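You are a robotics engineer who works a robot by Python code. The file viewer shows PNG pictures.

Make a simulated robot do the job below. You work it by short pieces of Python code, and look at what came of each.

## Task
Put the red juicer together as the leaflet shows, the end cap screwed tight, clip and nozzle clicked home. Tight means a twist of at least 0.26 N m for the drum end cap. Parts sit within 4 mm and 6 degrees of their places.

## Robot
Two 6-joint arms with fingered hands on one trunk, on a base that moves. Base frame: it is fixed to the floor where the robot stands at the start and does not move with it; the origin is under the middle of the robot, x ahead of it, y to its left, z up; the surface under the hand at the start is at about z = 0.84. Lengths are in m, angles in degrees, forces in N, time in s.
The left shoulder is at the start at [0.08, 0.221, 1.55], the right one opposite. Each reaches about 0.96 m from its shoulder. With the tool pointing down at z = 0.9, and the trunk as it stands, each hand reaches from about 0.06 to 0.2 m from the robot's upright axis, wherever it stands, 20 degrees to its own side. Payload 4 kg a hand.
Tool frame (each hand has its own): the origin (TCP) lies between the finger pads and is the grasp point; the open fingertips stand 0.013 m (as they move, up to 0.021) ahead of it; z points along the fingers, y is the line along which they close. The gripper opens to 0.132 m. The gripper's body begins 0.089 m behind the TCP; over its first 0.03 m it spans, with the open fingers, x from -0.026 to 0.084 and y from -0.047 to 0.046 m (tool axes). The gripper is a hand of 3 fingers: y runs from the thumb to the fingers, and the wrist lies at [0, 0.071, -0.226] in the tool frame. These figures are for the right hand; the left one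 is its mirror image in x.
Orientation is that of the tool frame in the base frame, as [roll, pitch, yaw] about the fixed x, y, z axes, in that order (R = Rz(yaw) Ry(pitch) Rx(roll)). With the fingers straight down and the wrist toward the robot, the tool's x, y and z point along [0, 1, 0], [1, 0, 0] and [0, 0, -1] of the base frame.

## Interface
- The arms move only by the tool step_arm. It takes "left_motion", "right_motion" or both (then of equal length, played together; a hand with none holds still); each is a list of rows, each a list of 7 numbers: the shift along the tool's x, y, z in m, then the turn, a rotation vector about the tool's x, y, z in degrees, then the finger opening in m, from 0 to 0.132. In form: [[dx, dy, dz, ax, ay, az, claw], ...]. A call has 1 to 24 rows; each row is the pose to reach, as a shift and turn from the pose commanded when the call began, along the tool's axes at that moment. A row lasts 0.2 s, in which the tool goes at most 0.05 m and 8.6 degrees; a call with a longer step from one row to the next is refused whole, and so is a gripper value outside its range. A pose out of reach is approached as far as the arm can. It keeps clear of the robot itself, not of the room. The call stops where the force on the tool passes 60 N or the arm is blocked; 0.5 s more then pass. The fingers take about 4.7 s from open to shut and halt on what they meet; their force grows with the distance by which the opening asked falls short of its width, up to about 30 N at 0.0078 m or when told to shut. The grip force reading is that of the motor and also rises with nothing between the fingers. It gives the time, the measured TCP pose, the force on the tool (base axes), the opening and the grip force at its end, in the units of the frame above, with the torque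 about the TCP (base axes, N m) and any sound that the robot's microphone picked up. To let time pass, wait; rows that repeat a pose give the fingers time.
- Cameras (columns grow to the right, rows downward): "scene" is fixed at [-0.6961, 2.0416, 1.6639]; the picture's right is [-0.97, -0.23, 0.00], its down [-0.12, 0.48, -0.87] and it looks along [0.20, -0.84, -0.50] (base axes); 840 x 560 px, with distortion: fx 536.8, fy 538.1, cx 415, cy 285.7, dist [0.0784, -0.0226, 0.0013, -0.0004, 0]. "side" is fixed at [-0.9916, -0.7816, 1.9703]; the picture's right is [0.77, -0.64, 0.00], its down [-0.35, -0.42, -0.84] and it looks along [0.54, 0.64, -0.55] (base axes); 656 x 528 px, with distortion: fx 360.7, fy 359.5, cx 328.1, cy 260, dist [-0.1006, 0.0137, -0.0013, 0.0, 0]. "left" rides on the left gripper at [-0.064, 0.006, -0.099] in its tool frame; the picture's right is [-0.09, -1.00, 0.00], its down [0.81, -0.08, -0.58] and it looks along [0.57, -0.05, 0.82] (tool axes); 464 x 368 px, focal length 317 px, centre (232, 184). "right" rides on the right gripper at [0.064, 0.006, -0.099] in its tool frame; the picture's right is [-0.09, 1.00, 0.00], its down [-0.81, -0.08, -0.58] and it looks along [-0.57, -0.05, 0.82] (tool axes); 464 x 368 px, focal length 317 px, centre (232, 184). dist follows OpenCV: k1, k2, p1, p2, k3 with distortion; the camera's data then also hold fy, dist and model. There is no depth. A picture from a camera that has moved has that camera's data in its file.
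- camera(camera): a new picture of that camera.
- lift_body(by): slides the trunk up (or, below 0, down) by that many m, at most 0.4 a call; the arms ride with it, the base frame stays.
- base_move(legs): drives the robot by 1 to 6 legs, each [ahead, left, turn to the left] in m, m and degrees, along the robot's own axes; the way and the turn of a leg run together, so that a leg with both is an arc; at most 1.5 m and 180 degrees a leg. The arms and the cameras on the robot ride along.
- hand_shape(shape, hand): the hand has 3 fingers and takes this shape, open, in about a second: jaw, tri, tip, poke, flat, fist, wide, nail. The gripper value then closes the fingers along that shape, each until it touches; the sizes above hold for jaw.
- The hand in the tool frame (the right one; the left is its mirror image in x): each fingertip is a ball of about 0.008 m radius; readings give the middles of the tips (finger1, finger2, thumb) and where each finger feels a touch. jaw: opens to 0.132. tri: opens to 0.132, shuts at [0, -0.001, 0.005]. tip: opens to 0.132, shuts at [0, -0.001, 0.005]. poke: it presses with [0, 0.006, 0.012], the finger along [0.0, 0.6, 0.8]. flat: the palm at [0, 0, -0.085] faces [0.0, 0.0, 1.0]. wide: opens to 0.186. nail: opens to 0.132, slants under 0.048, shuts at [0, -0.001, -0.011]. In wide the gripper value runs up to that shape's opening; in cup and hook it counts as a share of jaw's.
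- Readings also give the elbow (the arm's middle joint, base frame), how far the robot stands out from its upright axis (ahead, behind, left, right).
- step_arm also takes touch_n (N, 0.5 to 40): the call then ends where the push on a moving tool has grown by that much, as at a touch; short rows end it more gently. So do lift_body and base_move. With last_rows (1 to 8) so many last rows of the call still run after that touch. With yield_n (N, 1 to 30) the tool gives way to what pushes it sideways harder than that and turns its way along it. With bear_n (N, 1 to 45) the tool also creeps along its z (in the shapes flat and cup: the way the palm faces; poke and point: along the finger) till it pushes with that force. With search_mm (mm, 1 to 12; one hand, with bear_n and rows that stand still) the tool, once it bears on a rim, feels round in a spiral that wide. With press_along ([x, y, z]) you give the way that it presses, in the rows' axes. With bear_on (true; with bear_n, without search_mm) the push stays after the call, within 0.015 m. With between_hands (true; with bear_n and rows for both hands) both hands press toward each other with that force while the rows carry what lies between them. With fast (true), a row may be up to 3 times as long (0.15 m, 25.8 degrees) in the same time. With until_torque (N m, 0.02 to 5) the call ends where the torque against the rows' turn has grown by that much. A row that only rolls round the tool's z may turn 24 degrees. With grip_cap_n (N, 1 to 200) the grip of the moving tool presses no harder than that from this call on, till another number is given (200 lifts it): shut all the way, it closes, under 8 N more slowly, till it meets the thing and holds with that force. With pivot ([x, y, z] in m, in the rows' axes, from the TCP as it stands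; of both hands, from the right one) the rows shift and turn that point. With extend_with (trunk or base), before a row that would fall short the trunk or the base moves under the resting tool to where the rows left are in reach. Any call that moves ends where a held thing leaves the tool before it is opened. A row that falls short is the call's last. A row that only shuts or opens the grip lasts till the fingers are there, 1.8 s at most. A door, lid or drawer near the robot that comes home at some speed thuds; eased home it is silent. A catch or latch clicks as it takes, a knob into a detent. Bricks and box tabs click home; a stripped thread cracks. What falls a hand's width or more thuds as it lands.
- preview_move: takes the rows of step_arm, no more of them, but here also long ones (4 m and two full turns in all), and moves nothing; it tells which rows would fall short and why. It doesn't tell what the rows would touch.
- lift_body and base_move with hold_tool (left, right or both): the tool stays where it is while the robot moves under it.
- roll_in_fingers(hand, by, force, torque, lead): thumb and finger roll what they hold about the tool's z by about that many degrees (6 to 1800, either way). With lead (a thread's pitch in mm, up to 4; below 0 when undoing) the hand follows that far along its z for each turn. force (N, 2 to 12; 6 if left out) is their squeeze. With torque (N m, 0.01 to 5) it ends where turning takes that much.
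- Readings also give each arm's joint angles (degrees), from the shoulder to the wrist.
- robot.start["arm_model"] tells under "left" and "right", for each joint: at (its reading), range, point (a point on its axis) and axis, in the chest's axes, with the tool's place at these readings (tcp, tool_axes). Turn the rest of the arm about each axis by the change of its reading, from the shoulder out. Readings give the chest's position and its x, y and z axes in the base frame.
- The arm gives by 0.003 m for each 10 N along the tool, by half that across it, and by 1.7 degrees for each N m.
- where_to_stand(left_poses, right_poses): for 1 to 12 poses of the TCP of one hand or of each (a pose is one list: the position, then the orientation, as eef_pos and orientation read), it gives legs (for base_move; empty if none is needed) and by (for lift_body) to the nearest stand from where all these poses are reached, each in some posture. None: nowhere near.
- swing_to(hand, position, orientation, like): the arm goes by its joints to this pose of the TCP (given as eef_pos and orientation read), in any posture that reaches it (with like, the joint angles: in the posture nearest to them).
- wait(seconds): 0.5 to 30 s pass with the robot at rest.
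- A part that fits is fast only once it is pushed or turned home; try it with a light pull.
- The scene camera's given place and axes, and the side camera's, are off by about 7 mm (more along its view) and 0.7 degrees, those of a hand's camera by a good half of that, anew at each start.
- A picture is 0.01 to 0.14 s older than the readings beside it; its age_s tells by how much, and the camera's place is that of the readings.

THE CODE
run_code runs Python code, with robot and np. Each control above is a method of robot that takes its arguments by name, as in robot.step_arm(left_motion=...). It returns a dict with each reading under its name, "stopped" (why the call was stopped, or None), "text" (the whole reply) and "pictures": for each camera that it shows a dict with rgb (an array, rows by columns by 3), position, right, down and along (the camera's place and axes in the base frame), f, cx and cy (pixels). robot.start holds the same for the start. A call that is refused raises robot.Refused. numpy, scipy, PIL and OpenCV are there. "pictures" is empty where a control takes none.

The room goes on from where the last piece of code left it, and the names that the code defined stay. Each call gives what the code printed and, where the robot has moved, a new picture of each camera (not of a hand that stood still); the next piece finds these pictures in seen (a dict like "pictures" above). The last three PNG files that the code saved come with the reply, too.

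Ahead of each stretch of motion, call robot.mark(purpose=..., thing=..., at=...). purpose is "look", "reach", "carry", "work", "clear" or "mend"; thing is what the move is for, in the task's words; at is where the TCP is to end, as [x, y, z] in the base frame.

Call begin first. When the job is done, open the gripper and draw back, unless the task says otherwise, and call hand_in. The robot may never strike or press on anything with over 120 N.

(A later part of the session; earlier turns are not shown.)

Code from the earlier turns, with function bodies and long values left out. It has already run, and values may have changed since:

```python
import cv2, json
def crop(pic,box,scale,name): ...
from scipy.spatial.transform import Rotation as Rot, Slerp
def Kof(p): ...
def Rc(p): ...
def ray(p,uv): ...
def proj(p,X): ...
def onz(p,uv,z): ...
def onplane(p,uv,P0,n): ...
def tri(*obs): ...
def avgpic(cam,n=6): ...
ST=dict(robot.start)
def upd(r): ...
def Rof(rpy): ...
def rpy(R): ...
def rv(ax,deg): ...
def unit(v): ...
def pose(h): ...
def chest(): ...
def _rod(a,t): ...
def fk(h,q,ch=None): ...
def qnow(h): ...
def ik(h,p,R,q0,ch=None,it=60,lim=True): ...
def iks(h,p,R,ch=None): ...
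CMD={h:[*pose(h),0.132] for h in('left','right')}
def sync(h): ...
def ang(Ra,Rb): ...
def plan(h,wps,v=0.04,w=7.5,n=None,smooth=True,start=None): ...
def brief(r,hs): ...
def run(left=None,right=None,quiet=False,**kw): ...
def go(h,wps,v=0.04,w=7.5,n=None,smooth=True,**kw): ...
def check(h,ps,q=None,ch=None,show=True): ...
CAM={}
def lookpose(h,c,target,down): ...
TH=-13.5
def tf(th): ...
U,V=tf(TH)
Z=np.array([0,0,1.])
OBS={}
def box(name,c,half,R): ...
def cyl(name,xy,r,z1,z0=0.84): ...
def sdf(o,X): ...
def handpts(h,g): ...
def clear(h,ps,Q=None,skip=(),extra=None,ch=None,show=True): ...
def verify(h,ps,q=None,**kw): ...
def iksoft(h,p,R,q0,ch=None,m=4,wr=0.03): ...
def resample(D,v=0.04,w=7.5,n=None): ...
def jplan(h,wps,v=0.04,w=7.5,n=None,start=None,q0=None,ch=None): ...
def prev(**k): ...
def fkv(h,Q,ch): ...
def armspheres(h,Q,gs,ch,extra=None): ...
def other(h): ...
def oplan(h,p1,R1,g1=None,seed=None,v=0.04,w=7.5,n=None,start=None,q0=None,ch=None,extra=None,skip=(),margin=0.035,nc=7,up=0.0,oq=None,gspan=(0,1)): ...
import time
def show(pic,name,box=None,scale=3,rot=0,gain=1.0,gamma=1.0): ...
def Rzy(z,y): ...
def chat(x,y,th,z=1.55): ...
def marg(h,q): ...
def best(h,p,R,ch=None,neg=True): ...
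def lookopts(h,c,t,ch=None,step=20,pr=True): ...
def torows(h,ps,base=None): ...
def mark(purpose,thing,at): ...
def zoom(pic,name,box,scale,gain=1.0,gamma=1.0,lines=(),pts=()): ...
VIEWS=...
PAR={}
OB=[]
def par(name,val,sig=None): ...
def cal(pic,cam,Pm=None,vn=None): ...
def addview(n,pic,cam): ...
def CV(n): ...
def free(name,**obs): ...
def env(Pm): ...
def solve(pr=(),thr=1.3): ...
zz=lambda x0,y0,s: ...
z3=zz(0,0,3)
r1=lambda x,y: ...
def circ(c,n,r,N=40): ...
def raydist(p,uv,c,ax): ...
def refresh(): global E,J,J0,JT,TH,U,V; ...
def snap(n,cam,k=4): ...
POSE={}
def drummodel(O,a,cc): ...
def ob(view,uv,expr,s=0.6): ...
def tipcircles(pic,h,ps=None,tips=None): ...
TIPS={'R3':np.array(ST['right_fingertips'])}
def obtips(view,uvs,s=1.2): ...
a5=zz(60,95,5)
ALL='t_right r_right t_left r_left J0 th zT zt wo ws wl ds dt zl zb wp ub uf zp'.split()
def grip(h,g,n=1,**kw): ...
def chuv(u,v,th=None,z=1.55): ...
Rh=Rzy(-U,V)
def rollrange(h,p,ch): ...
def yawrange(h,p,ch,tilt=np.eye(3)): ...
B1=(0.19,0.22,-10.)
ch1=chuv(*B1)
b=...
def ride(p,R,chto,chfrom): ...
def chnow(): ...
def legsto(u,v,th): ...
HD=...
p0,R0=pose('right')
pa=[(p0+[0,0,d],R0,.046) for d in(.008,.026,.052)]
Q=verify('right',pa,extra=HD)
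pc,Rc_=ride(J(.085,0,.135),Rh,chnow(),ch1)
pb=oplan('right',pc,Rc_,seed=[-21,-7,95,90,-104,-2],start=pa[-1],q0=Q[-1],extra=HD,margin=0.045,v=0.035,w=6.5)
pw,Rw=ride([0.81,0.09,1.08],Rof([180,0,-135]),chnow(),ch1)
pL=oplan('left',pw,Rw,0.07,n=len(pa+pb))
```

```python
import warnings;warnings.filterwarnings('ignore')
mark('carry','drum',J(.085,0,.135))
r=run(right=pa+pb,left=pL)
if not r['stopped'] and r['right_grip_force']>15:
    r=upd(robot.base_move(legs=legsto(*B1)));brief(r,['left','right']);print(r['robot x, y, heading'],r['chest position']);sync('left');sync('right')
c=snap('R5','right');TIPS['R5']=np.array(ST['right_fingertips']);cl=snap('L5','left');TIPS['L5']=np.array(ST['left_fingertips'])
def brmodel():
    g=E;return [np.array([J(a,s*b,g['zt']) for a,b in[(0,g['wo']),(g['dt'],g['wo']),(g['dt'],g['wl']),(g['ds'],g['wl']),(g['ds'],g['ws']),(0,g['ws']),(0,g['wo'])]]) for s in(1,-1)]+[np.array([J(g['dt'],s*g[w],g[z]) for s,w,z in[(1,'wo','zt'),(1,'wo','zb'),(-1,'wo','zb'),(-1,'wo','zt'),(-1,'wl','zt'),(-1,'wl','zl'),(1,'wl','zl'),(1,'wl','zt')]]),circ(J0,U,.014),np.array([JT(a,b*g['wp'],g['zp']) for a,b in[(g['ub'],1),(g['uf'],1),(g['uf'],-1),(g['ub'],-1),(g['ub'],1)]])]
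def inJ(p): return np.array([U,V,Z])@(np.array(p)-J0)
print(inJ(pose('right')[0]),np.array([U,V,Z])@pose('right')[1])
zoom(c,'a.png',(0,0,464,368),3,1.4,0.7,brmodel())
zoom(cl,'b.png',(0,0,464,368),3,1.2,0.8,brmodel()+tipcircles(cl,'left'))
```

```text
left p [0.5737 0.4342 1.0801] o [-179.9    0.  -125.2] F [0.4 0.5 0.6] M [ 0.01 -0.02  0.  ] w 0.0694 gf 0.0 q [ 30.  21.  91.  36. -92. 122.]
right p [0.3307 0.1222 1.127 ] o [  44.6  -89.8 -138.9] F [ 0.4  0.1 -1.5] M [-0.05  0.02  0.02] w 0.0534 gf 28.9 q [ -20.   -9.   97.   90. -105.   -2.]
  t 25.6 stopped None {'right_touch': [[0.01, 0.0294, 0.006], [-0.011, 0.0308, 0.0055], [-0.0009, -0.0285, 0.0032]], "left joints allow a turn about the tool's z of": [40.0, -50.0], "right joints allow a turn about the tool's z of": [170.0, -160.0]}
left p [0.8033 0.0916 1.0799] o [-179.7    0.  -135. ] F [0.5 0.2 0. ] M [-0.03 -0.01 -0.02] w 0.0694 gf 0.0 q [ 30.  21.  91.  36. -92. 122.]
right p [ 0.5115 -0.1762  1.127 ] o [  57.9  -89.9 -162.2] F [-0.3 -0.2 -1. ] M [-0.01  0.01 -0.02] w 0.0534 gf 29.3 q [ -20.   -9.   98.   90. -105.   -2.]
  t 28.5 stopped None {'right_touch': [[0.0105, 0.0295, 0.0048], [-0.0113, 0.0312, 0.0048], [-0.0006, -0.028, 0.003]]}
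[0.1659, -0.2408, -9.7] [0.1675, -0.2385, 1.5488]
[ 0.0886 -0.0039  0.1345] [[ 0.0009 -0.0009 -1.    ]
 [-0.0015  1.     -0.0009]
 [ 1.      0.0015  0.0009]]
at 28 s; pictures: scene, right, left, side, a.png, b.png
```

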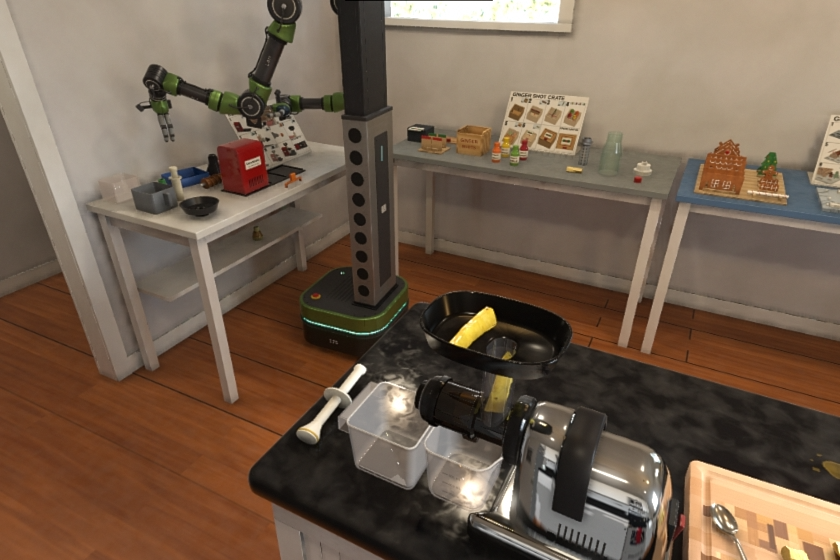

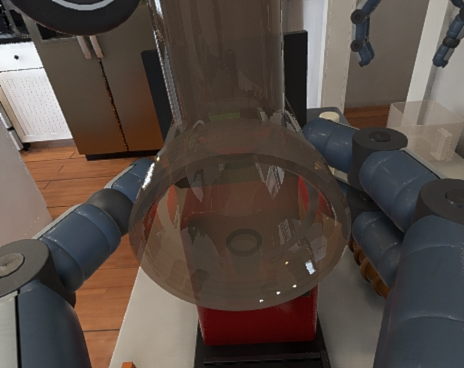

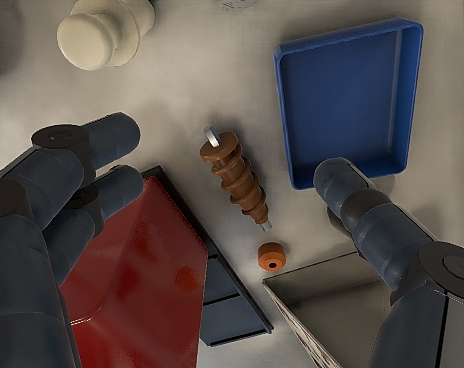

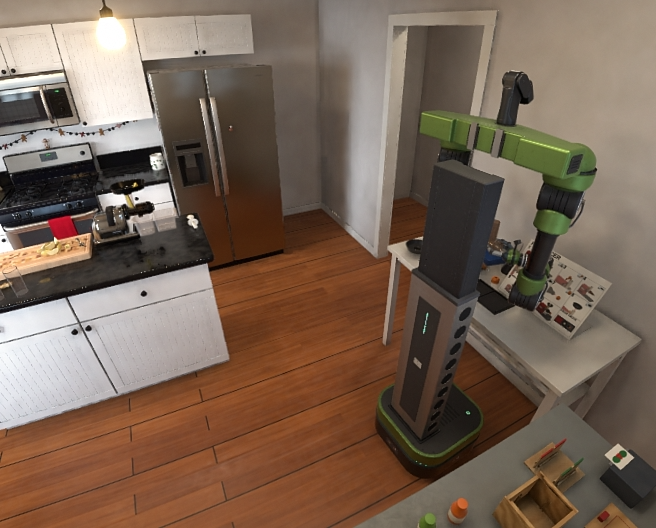

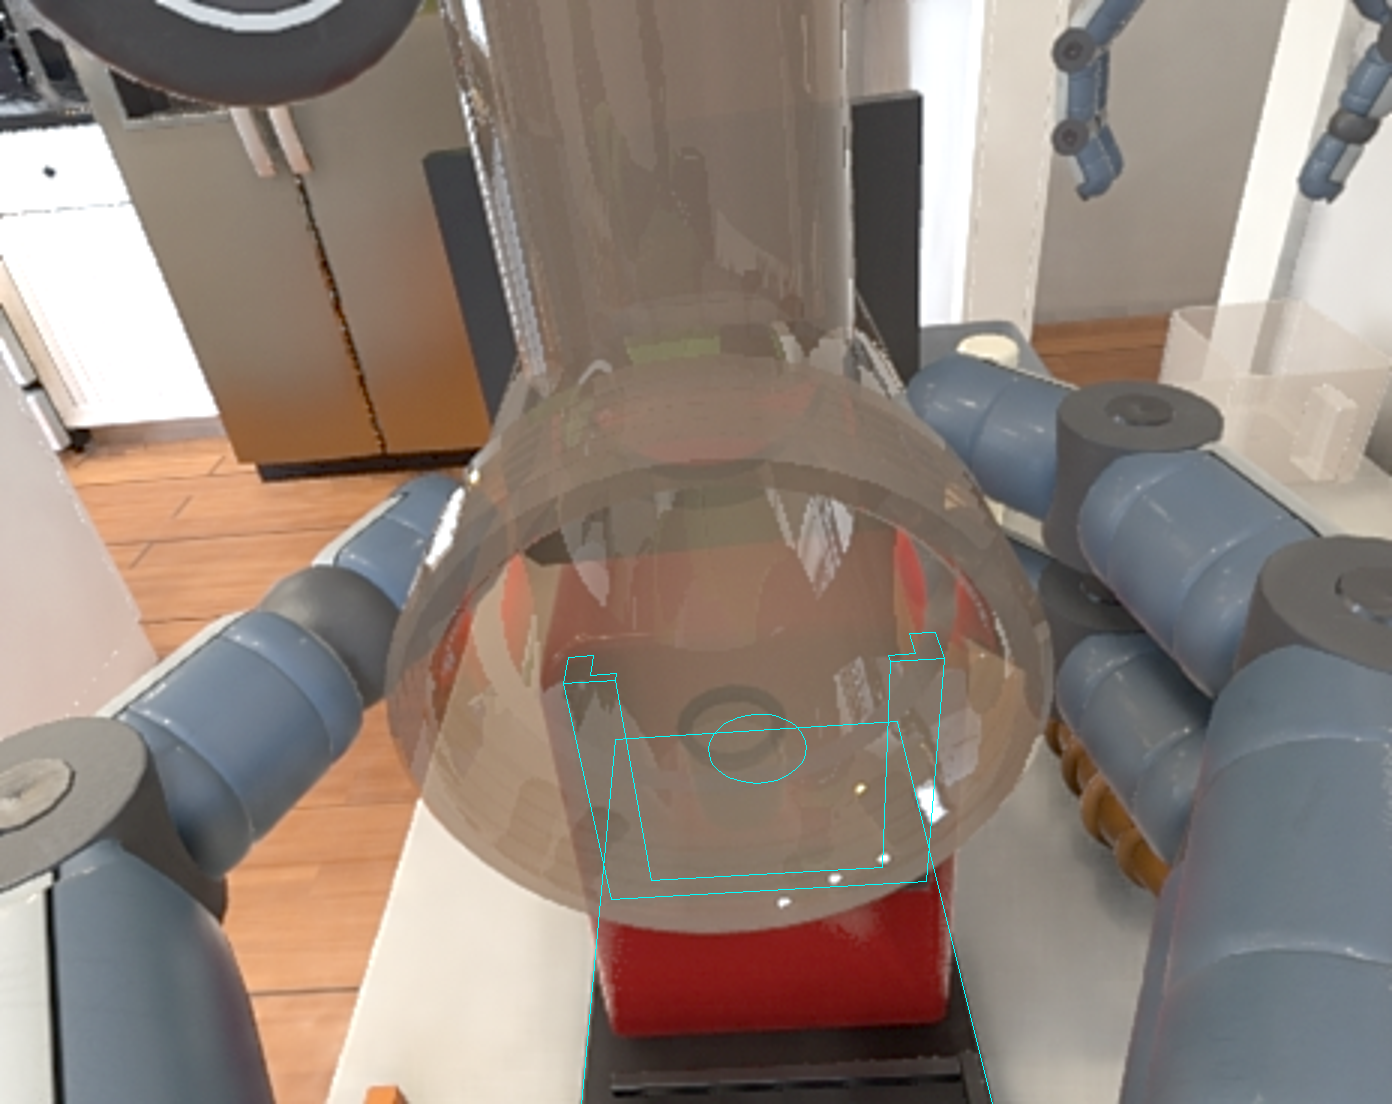

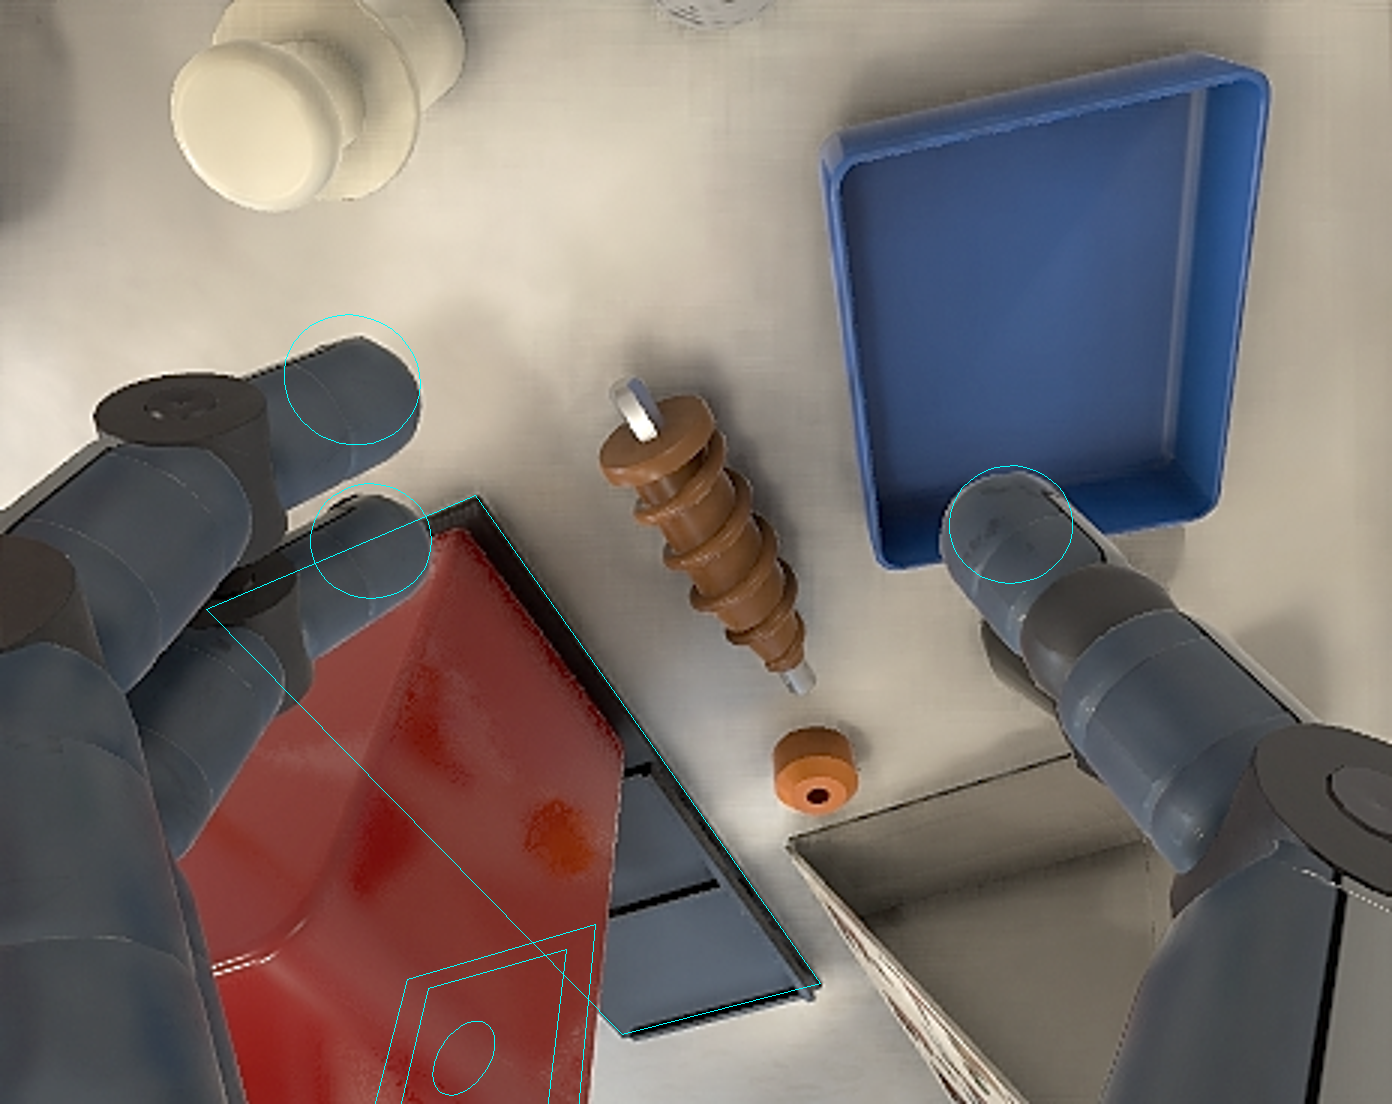

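```python
c=snap('R5','right',14)
zoom(c,'a.png',(120,0,360,200),6,1.5,0.8)
zoom(c,'b.png',(120,160,360,368),6,2.0,1.0)
```

```text
at 28 s; pictures: a.png, b.png
```

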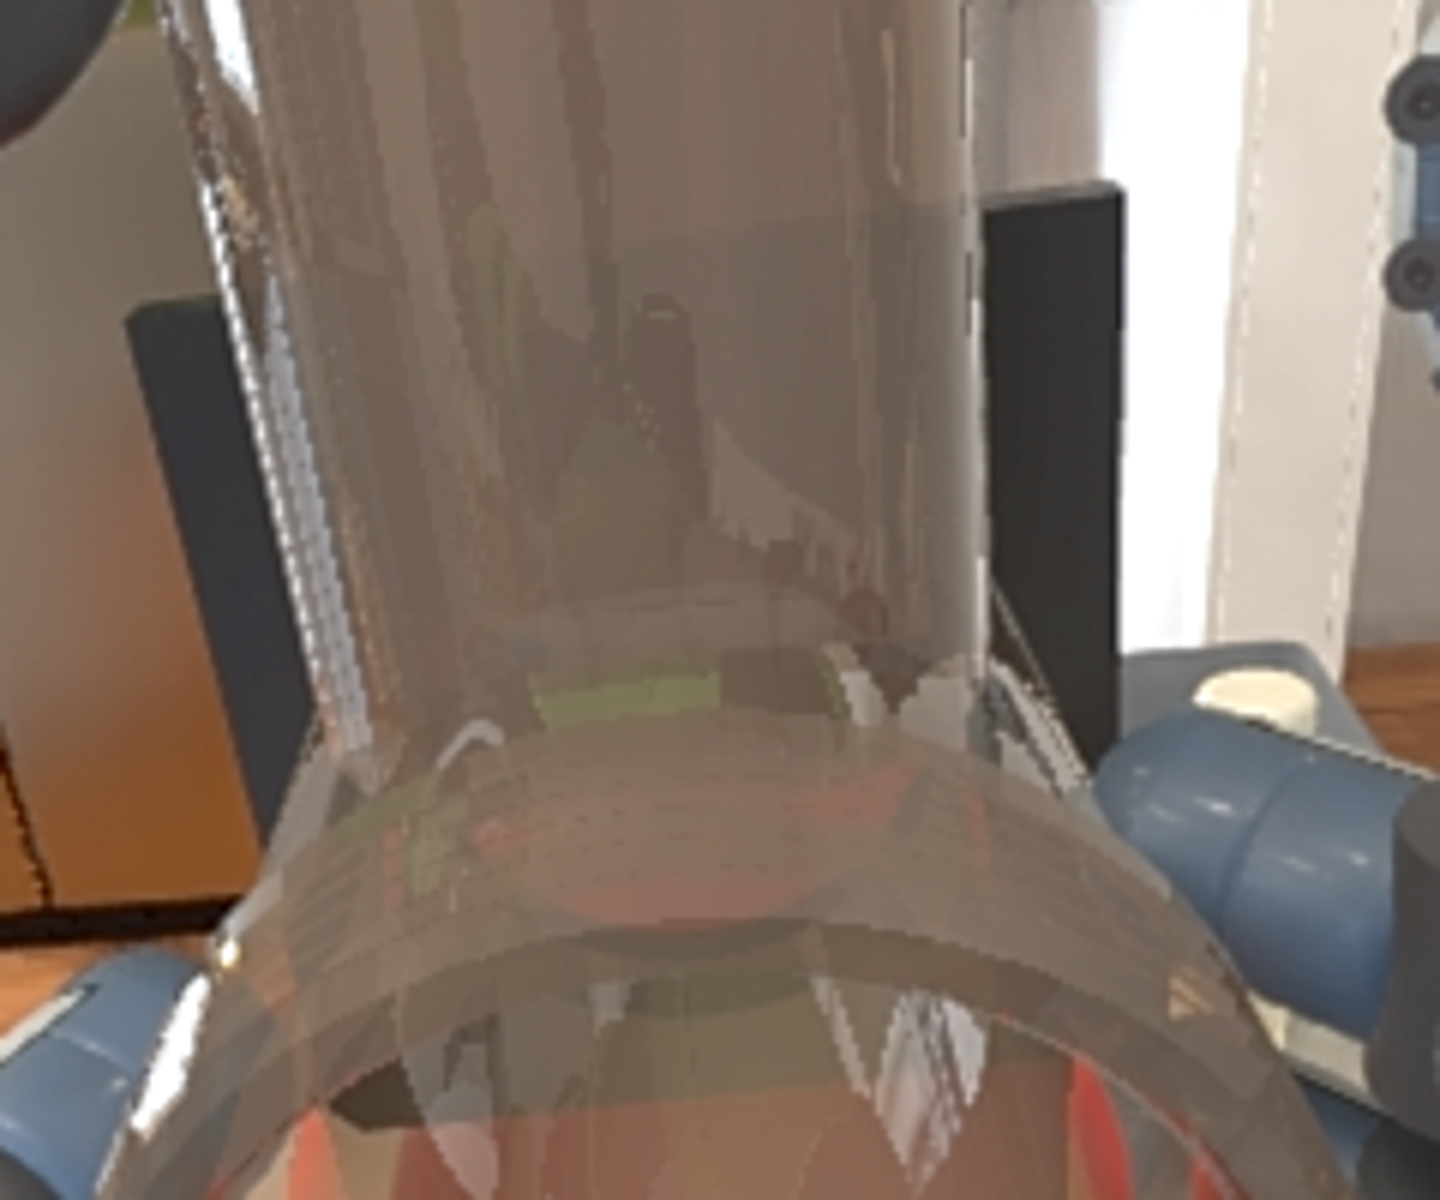

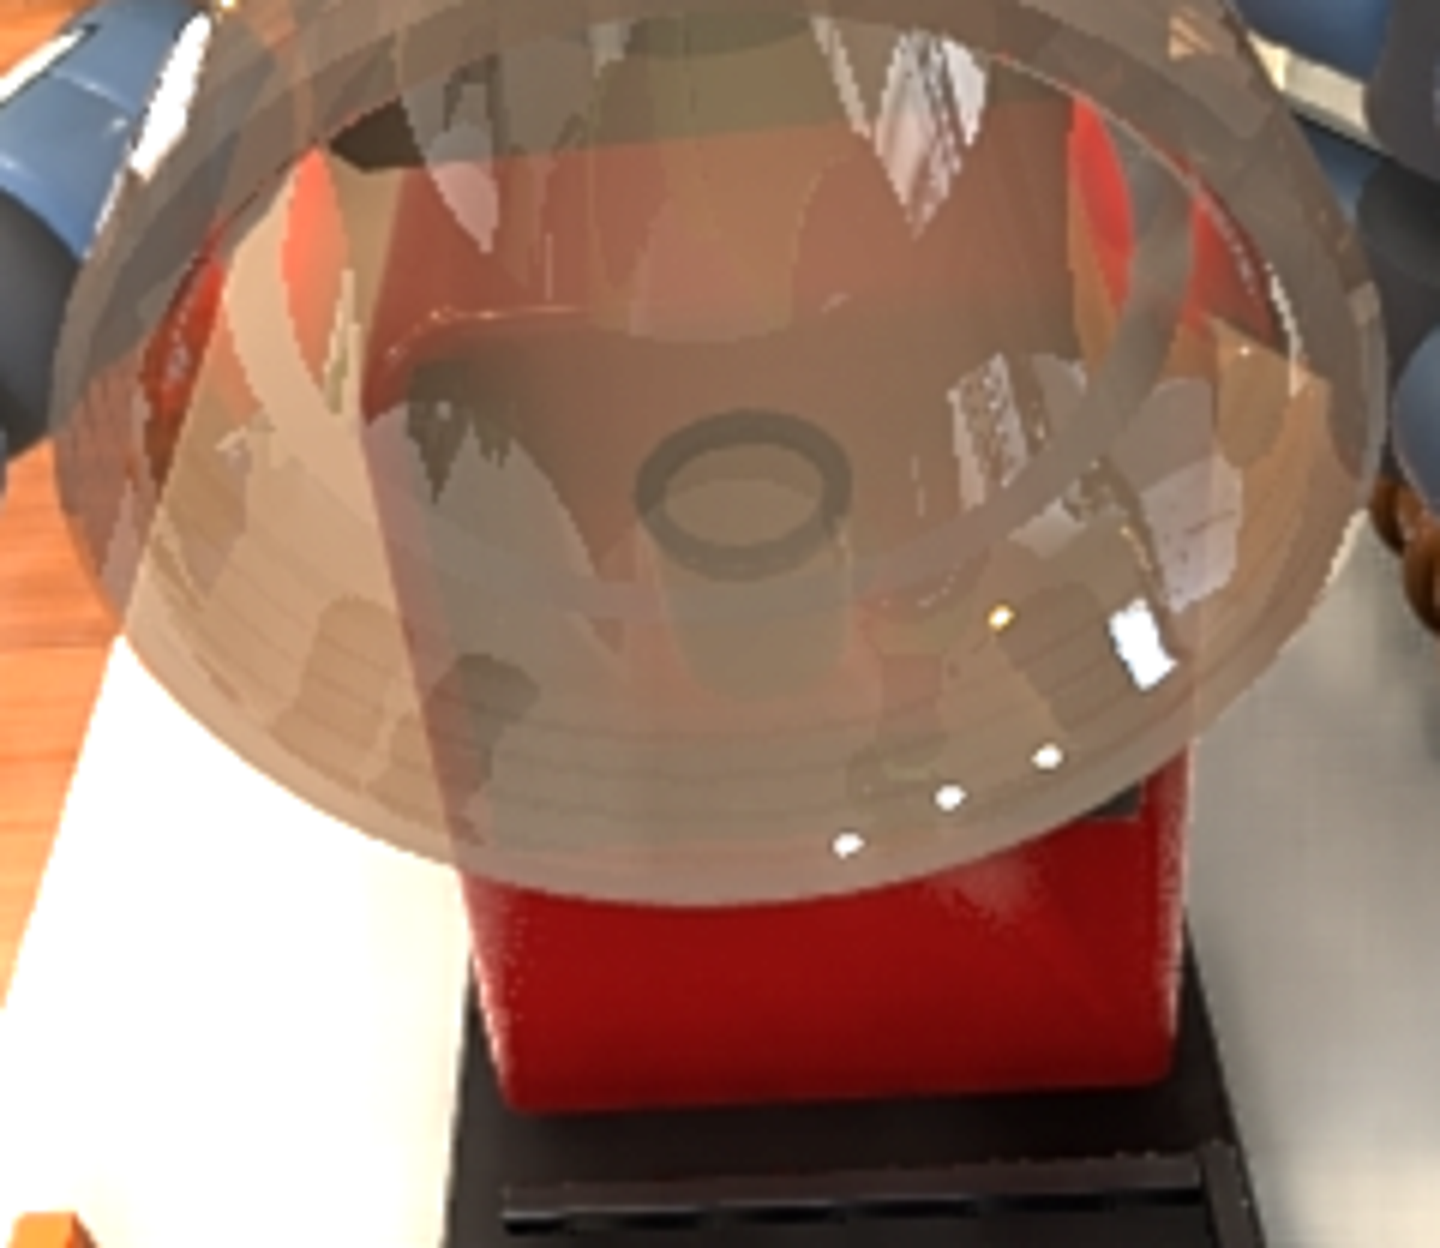

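```python
_env0=env
def env(Pm):
    En=_env0(Pm)
    def frame(x,R0):
        M=cv2.Rodrigues(np.array(x[3:]))[0]@R0
        return lambda a,b,c:x[:3]+M@np.array([a,b,c])
    for k,R0 in FR.items(): En[k.upper()]=frame(Pm[k],R0)
    return En
FR={}
def addframe(k,p,R0,sp=0.02,sr=0.2): FR[k]=np.array(R0);par(k,np.r_[p,0,0,0],np.r_[np.ones(3)*sp,np.ones(3)*sr])
def getframe(k): return PAR[k][:3].copy(),cv2.Rodrigues(PAR[k][3:].copy())[0]@FR[k]
RT=np.array([U,V,Z]).T
p5,R5=pose('right');addframe('d5',p5+R5@[0,0.002,0.063],RT)
a6=zz(120,0,6);b6=zz(120,160,6)
for uv,e in [((125,321),'D5(ft,-fw,fh)'),((1127,194),'D5(ft,fw,fh)'),((1115,180),'D5(0,fw,fh)'),((140,306),'D5(0,-fw,fh)'),((260,872),'D5(ft,-fw,?)'),((1118,650),'D5(ft,fw,?)'),((365,1130),'D5(ft,?,-fh)'),((800,1087),'D5(ft,?,-fh)'),((1040,1060),'D5(ft,?,-fh)')]: ob('R5',a6(*uv),e,0.4)
for uv in [(48,440),(125,637),(300,795),(450,864),(700,907),(950,868),(1190,738),(1365,515),(1387,390)]: ob('R5',b6(*uv),'D5(hm,rm*np.cos(?),rm*np.sin(?))')
for uv,e in [((1142,817),'J(dt,wo,zb)'),((470,960),'JT(?,-wp,zp)'),((444,1240),'JT(?,-wp,zp)'),((1187,915),'JT(?,wp,zp)'),((1266,1240),'JT(?,wp,zp)')]: ob('R5',b6(*uv),e)
par('zm',0.004,0.002)
ob('R5',b6(560,1110),'JT(0,?,zp+0.001)',1);ob('R5',b6(1120,1084),'JT(0,?,zp+0.001)',1)
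ob('R5',a6(1256,690),'pus')
for uv,e in [((478,494),'JT(ub,wp,0)'),((821,985),'JT(uf,wp,zp/2)'),((818,795),'noz'),((250,128),'pus'),((801,686),'augt')]: ob('L5',z3(*uv),e)
print(TIPS['L5']);obtips('L5',[z3(360,402),z3(375,552),z3(1000,531)])
t0=time.time();solve(ALL+'d5 fw fh ft rm hm'.split());refresh();print(TH,time.time()-t0)
O,M=getframe('d5');hO,hM=R5.T@(O-p5),R5.T@M;print(hO,hM)
```

```text
[[-0.012   0.0429  0.0054]
 [ 0.0123  0.0429  0.0052]
 [ 0.0002 -0.0442  0.004 ]]
rms 0.45 [('R1', 'JT(s7,wp,zp)', array([ 0.1, -2.5])), ('R3', 'np.array([0.5703, 0.20032, 0.97953])', array([-0.8,  1.3])), ('L5', 'np.array([0.78147, 0.1304, 1.07428])', array([-0.8, -2.4])), ('L5', 'np.array([0.83443, 0.06019, 1.07613])', array([0.8, 1.7]))]
t_right [-0.0015  0.0004 -0.0049] +- [0.0006 0.0006 0.0006]
r_right [ 0.0125  0.0051 -0.0003] +- [0.0021 0.0018 0.0017]
t_left [ 0.0003 -0.0006 -0.0073] +- [0.0006 0.0006 0.0008]
r_left [-0.0003  0.0022 -0.0034] +- [0.0021 0.002  0.0025]
J0 [ 0.5374 -0.0919  0.9922] +- [0.0005 0.001  0.0014]
th [-0.2508] +- [0.002]
zT [0.8421] +- [0.0008]
zt [0.0391] +- [0.0009]
wo [0.0486] +- [0.0004]
ws [0.0417] +- [0.0004]
wl [0.035] +- [0.0004]
ds [0.0077] +- [0.0005]
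dt [0.0104] +- [0.0005]
zl [-0.0424] +- [0.001]
zb [-0.051] +- [0.0012]
wp [0.0715] +- [0.0003]
ub [-0.1532] +- [0.0011]
uf [0.2526] +- [0.0012]
zp [0.0039] +- [0.0009]
d5 [ 0.5251 -0.115   1.1249 -0.0276 -0.0166  0.0241] +- [0.0005 0.0008 0.0006 0.007  0.0034 0.0026]
fw [0.0401] +- [0.0002]
fh [0.0397] +- [0.0002]
ft [0.005] +- [0.0006]
rm [0.0324] +- [0.0003]
hm [0.0989] +- [0.0007]
-14.367935931263121 6.3558290004730225
[-0.0022 -0.0019  0.0626] [[ 0.0237  0.0212  0.9995]
 [ 0.023   0.9995 -0.0217]
 [-0.9995  0.0235  0.0232]]
at 28 s; pictures: none, as the robot has not moved
```

```python
r=robot.camera(camera='right');print(r.keys(),r['text'])
for n,h in [('R3','right'),('R4','right'),('R5','right'),('L5','left')]:
    p,R=POSE[n];pic=VIEWS[n][0];print(n,R.T@(pic['position']-p),np.degrees(Rot.from_matrix(R.T@Rc(pic).T@CAM[h][1].T).as_rotvec()))
print(r['pictures']['right']['position'],VIEWS['R5'][0]['position'])
```

```text
dict_keys(['stopped', 'text', 'taken', 'pictures']) taken
R3 [ 0.0653  0.0076 -0.0986] [-0.0523  0.0878 -0.0336]
R4 [ 0.0636  0.008  -0.0979] [ 0.0358  0.0886 -0.0717]
R5 [ 0.0645  0.0051 -0.0999] [ 0.1363  0.0727 -0.0869]
L5 [-0.0643  0.0049 -0.0996] [-0.2338  0.0095 -0.0864]
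[ 0.4917 -0.2743  1.1914] [ 0.4917 -0.2743  1.1914]
at 28 s; pictures: none, as the robot has not moved
```

```python
Mx=np.diag([-1,1,1.]);Mr=np.diag([-1,1,1.])
Cn=(CAM['right'][1]+Mx@CAM['left'][1]@Mr)/2;a_,_,b_=np.linalg.svd(Cn);Cn=a_@b_
CAM['right']=(np.array([.0641,.0056,-.0989]),Cn);CAM['left']=(np.array([-.0641,.0056,-.0989]),Mx@Cn@Mr)
def picpose(pic,h): R=Rc(pic).T@CAM[h][1].T;return pic['position']-R@CAM[h][0],R
def rest(h):
    p,R=picpose(robot.camera(camera=h)['pictures'][h],h);ST[h+'_eef_pos']=p;ST[h+'_orientation']=rpy(R);return p,R
def sync(h): CMD[h][0],CMD[h][1]=rest(h)
def snap(n,cam,k=4):
    addview(n,avgpic(cam,k),cam)
    if cam in('left','right'): POSE[n]=picpose(VIEWS[n][0],cam);TIPS[n]=np.array(ST[cam+'_fingertips']);rest(cam)
    return CV(n)
for n,(pic,h) in VIEWS.items():
    if h in('left','right'): POSE[n]=picpose(pic,h)
OB[:]=[o for o in OB if not o[2].startswith('np.array')]
obtips('R3',[a5(1487,205),a5(1451,456),a5(260,423)]);obtips('L5',[z3(360,402),z3(375,552),z3(1000,531)])
solve(ALL+'d5 fw fh ft rm hm'.split());refresh();print(TH)
p5,R5=POSE['R5'];O,M=getframe('d5');hO,hM=R5.T@(O-p5),R5.T@M;print(hO,hM)
RT=np.array([U,V,Z]).T
def holdpose(O,M,hO,hM): R=M@hM.T;return O-R@hO,R
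sync('right')
pa=plan('right',[holdpose(J(.0018,0,.096),RT,hO,hM)],v=0.02);Q=verify('right',pa)
verify('right',plan('right',[holdpose(J(.0018,0,0),RT,hO,hM)],start=pa[-1]),Q[-1]);
```

```text
rms 0.5 [('R2', 'JT(ub,-wp,0)', array([1.2, 0.4])), ('R1', 'JT(s7,wp,zp)', array([ 0.1, -2.4])), ('R3', 'np.array([0.52951, 0.1082, 0.97946])', array([ 2. , -0.5])), ('L5', 'np.array([0.78206, 0.13026, 1.07505])', array([-1.4, -3. ])), ('L5', 'np.array([0.83508, 0.06009, 1.07667])', array([2. , 1.6]))]
t_right [ 0.     -0.0007 -0.0049] +- [0.0005 0.0006 0.0006]
r_right [ 0.0091  0.0032 -0.0018] +- [0.0021 0.0017 0.0017]
t_left [ 0.0007 -0.0004 -0.0068] +- [0.0006 0.0006 0.0008]
r_left [-0.0003  0.0027 -0.0056] +- [0.0022 0.002  0.0025]
J0 [ 0.538  -0.093   0.9922] +- [0.0005 0.001  0.0014]
th [-0.2494] +- [0.002]
zT [0.8419] +- [0.0008]
zt [0.039] +- [0.0008]
wo [0.0484] +- [0.0004]
ws [0.0416] +- [0.0004]
wl [0.0349] +- [0.0003]
ds [0.0077] +- [0.0005]
dt [0.0104] +- [0.0005]
zl [-0.0423] +- [0.001]
zb [-0.0506] +- [0.0012]
wp [0.0714] +- [0.0003]
ub [-0.1529] +- [0.0011]
uf [0.2517] +- [0.0012]
zp [0.0045] +- [0.0009]
d5 [ 0.5261 -0.1154  1.125  -0.029  -0.0159  0.0268] +- [0.0005 0.0008 0.0006 0.0071 0.0034 0.0027]
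fw [0.04] +- [0.0002]
fh [0.0397] +- [0.0002]
ft [0.0047] +- [0.0006]
rm [0.0324] +- [0.0003]
hm [0.0984] +- [0.0007]
-14.287613801616581
[-0.0024 -0.0003  0.0635] [[ 0.0254  0.0198  0.9995]
 [ 0.0248  0.9995 -0.0204]
 [-0.9994  0.0253  0.0249]]
rows 4 maxerr 0.0000 at 2 qmin [ -23.   -8.   87.   90. -105.   -9.] qmax [ -20.   -6.   95.   90. -101.   -3.] end [ -23.   -6.   87.   90. -101.   -9.] maxstep 3.0
clear {}
rows 4 maxerr 0.0000 at 2 qmin [ -23.   -5.   62.   87. -101.  -27.] qmax [ -23.    1.   83.   90. -100.  -12.] end [ -23.    1.   62.   87. -100.  -27.] maxstep 9.0
clear {'leaflet': (0.043, 3, 'wrist'), 'bracket': (0.04, 1, 'fing')}
at 28 s; pictures: none, as the robot has not moved
```

```python
def held(h,hO,hM,R0=None):
    p,R=rest(h);M=R@hM;print('held at',inJ(p+R@hO),'rot',np.degrees(RT.T@Rot.from_matrix(M@(RT if R0 is None else R0).T).as_rotvec()).round(2),'F',(RT.T@ST[h+'_wrist_force']).round(1),'M',(RT.T@ST[h+'_moment']).round(2))
mark('carry','drum',holdpose(J(.0015,0,-.001),RT,hO,hM)[0])
r=run(right=pa);held('right',hO,hM);sync('right')
r=go('right',[holdpose(J(.0018,0,.091),RT,hO,hM),holdpose(J(.0015,0,.064),RT,hO,hM)],v=0.003,smooth=False,touch_n=4);held('right',hO,hM)
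c=snap('R6','right')
zoom(c,'a.png',(100,0,380,368),3.5,1.6,0.8,brmodel())
```

```text
right p [ 0.522  -0.1541  1.0881] o [-46.4 -87.9 -59. ] F [-0.3  0.4 -1.9] M [-0.05  0.03  0.  ] w 0.0531 gf 28.9 q [ -24.   -6.   87.   90. -101.   -9.]
  t 29.7 stopped None {'right_touch': [[0.0105, 0.0296, 0.005], [-0.0109, 0.0303, 0.0054], [-0.0011, -0.0288, 0.0029]], "right joints allow a turn about the tool's z of": [130.0, -160.0]}
held at [0.0021 0.0015 0.0944] rot [-0.27 -0.05  0.23] F [-0.3 -0.4 -1.9] M [-0.02 -0.06  0.  ]
right p [ 0.5195 -0.1541  1.0709] o [-30.6 -87.6 -75.3] F [ 0.2 -0.3  1.2] M [0.16 0.06 0.01] w 0.0535 gf 27.6 q [ -24.   -6.   83.   90. -100.  -13.]
  t 32.0 stopped stopped in row 9 (right hand): the force on the tool changed by as much as was asked; the commanded pose now lies on the row's line, as far along as the tool got {'right_touch': [[0.01, 0.0287, 0.0039], [-0.0114, 0.0299, 0.0053], [-0.0009, -0.029, 0.0039]], "right joints allow a turn about the tool's z of": [130.0, -150.0], 'stopped in row 9 (right hand)': "the force on the tool changed by as much as was asked; the commanded pose now lies on the row's line, as far along as the tool got"}
held at [ 0.0007 -0.0025  0.0783] rot [ 0.02  0.53 -0.12] F [0.2 0.3 1.2] M [-0.1   0.14  0.01]
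at 32 s; pictures: scene, right, side, a.png
```

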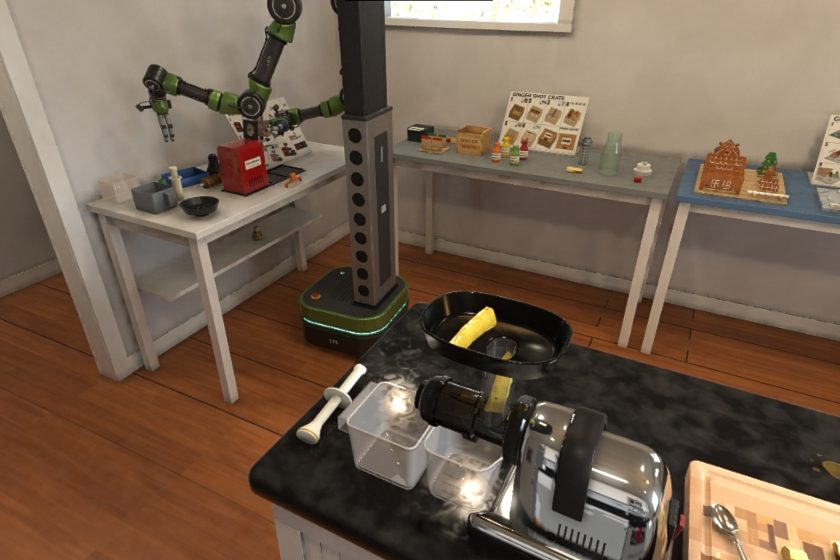

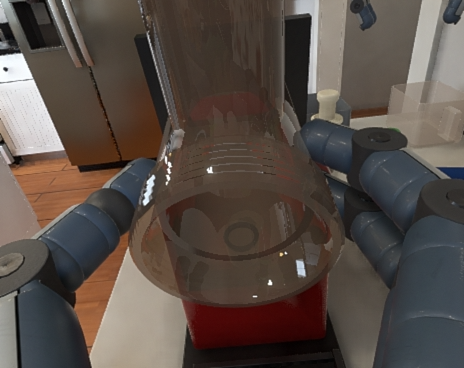

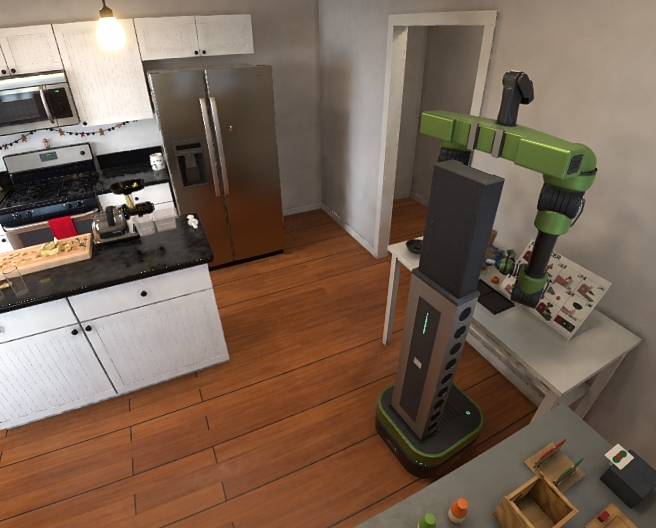

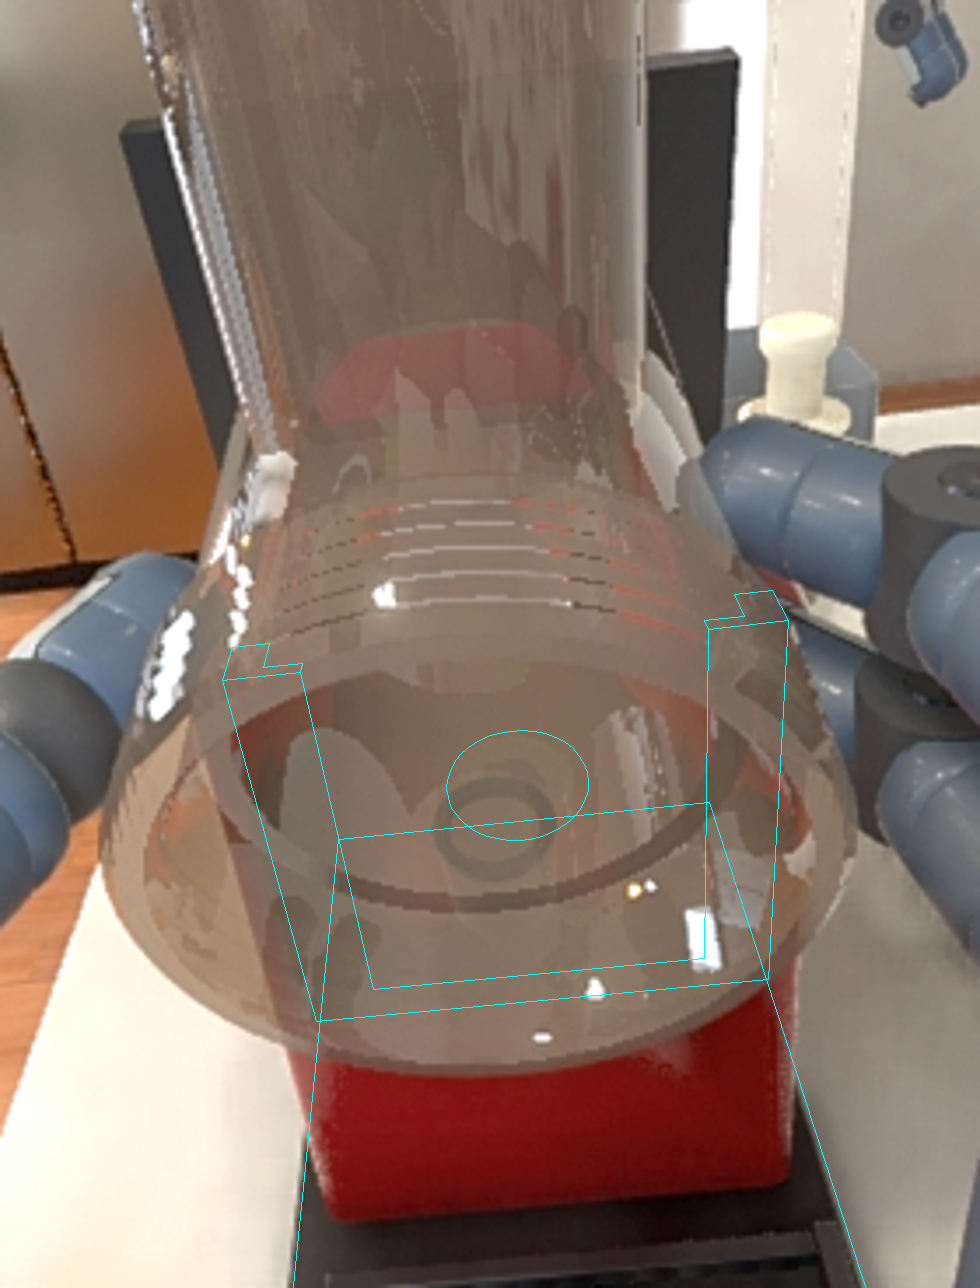

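```python
print(ST['chest position'],ST['chest axes'][2])
r=upd(robot.wait(seconds=1.5));brief(r,['right']);print(ST['chest position'],ST['chest axes'][2]);held('right',hO,hM)
c=snap('R6','right',14)
zoom(c,'a.png',(120,0,360,200),6,1.8,0.9)
zoom(c,'b.png',(120,160,360,368),6,2.0,1.0)
S2=avgpic('scene',8);zoom(cal(S2,'scene'),'c.png',(215,95,305,175),12,1.3,0.8,brmodel()[:3])
```

```text
[0.1682, -0.2399, 1.5493] [0.0021, 0.0006, 1.0]
right p [ 0.5196 -0.1541  1.071 ] o [-29.7 -87.8 -76.2] F [-0.7  0.   1.7] M [0.15 0.03 0.02] w 0.0535 gf 27.9 q [ -24.   -6.   83.   90. -100.  -13.]
  t 33.5 stopped None {'left_mean force': [0.08, -0.03, 0.11], 'right_mean force': [-0.1, -0.37, 1.54], 'right_touch': [[0.0099, 0.0289, 0.0035], [-0.0115, 0.0304, 0.0055], [-0.0004, -0.0282, 0.0041]]}
[0.168, -0.24, 1.5493] [0.002, 0.0005, 1.0]
held at [ 0.0007 -0.0025  0.0783] rot [ 0.04  0.47 -0.11] F [ 0.2 -0.7  1.7] M [-0.07  0.14  0.02]
at 33 s; pictures: scene, side, a.png, b.png, c.png
```

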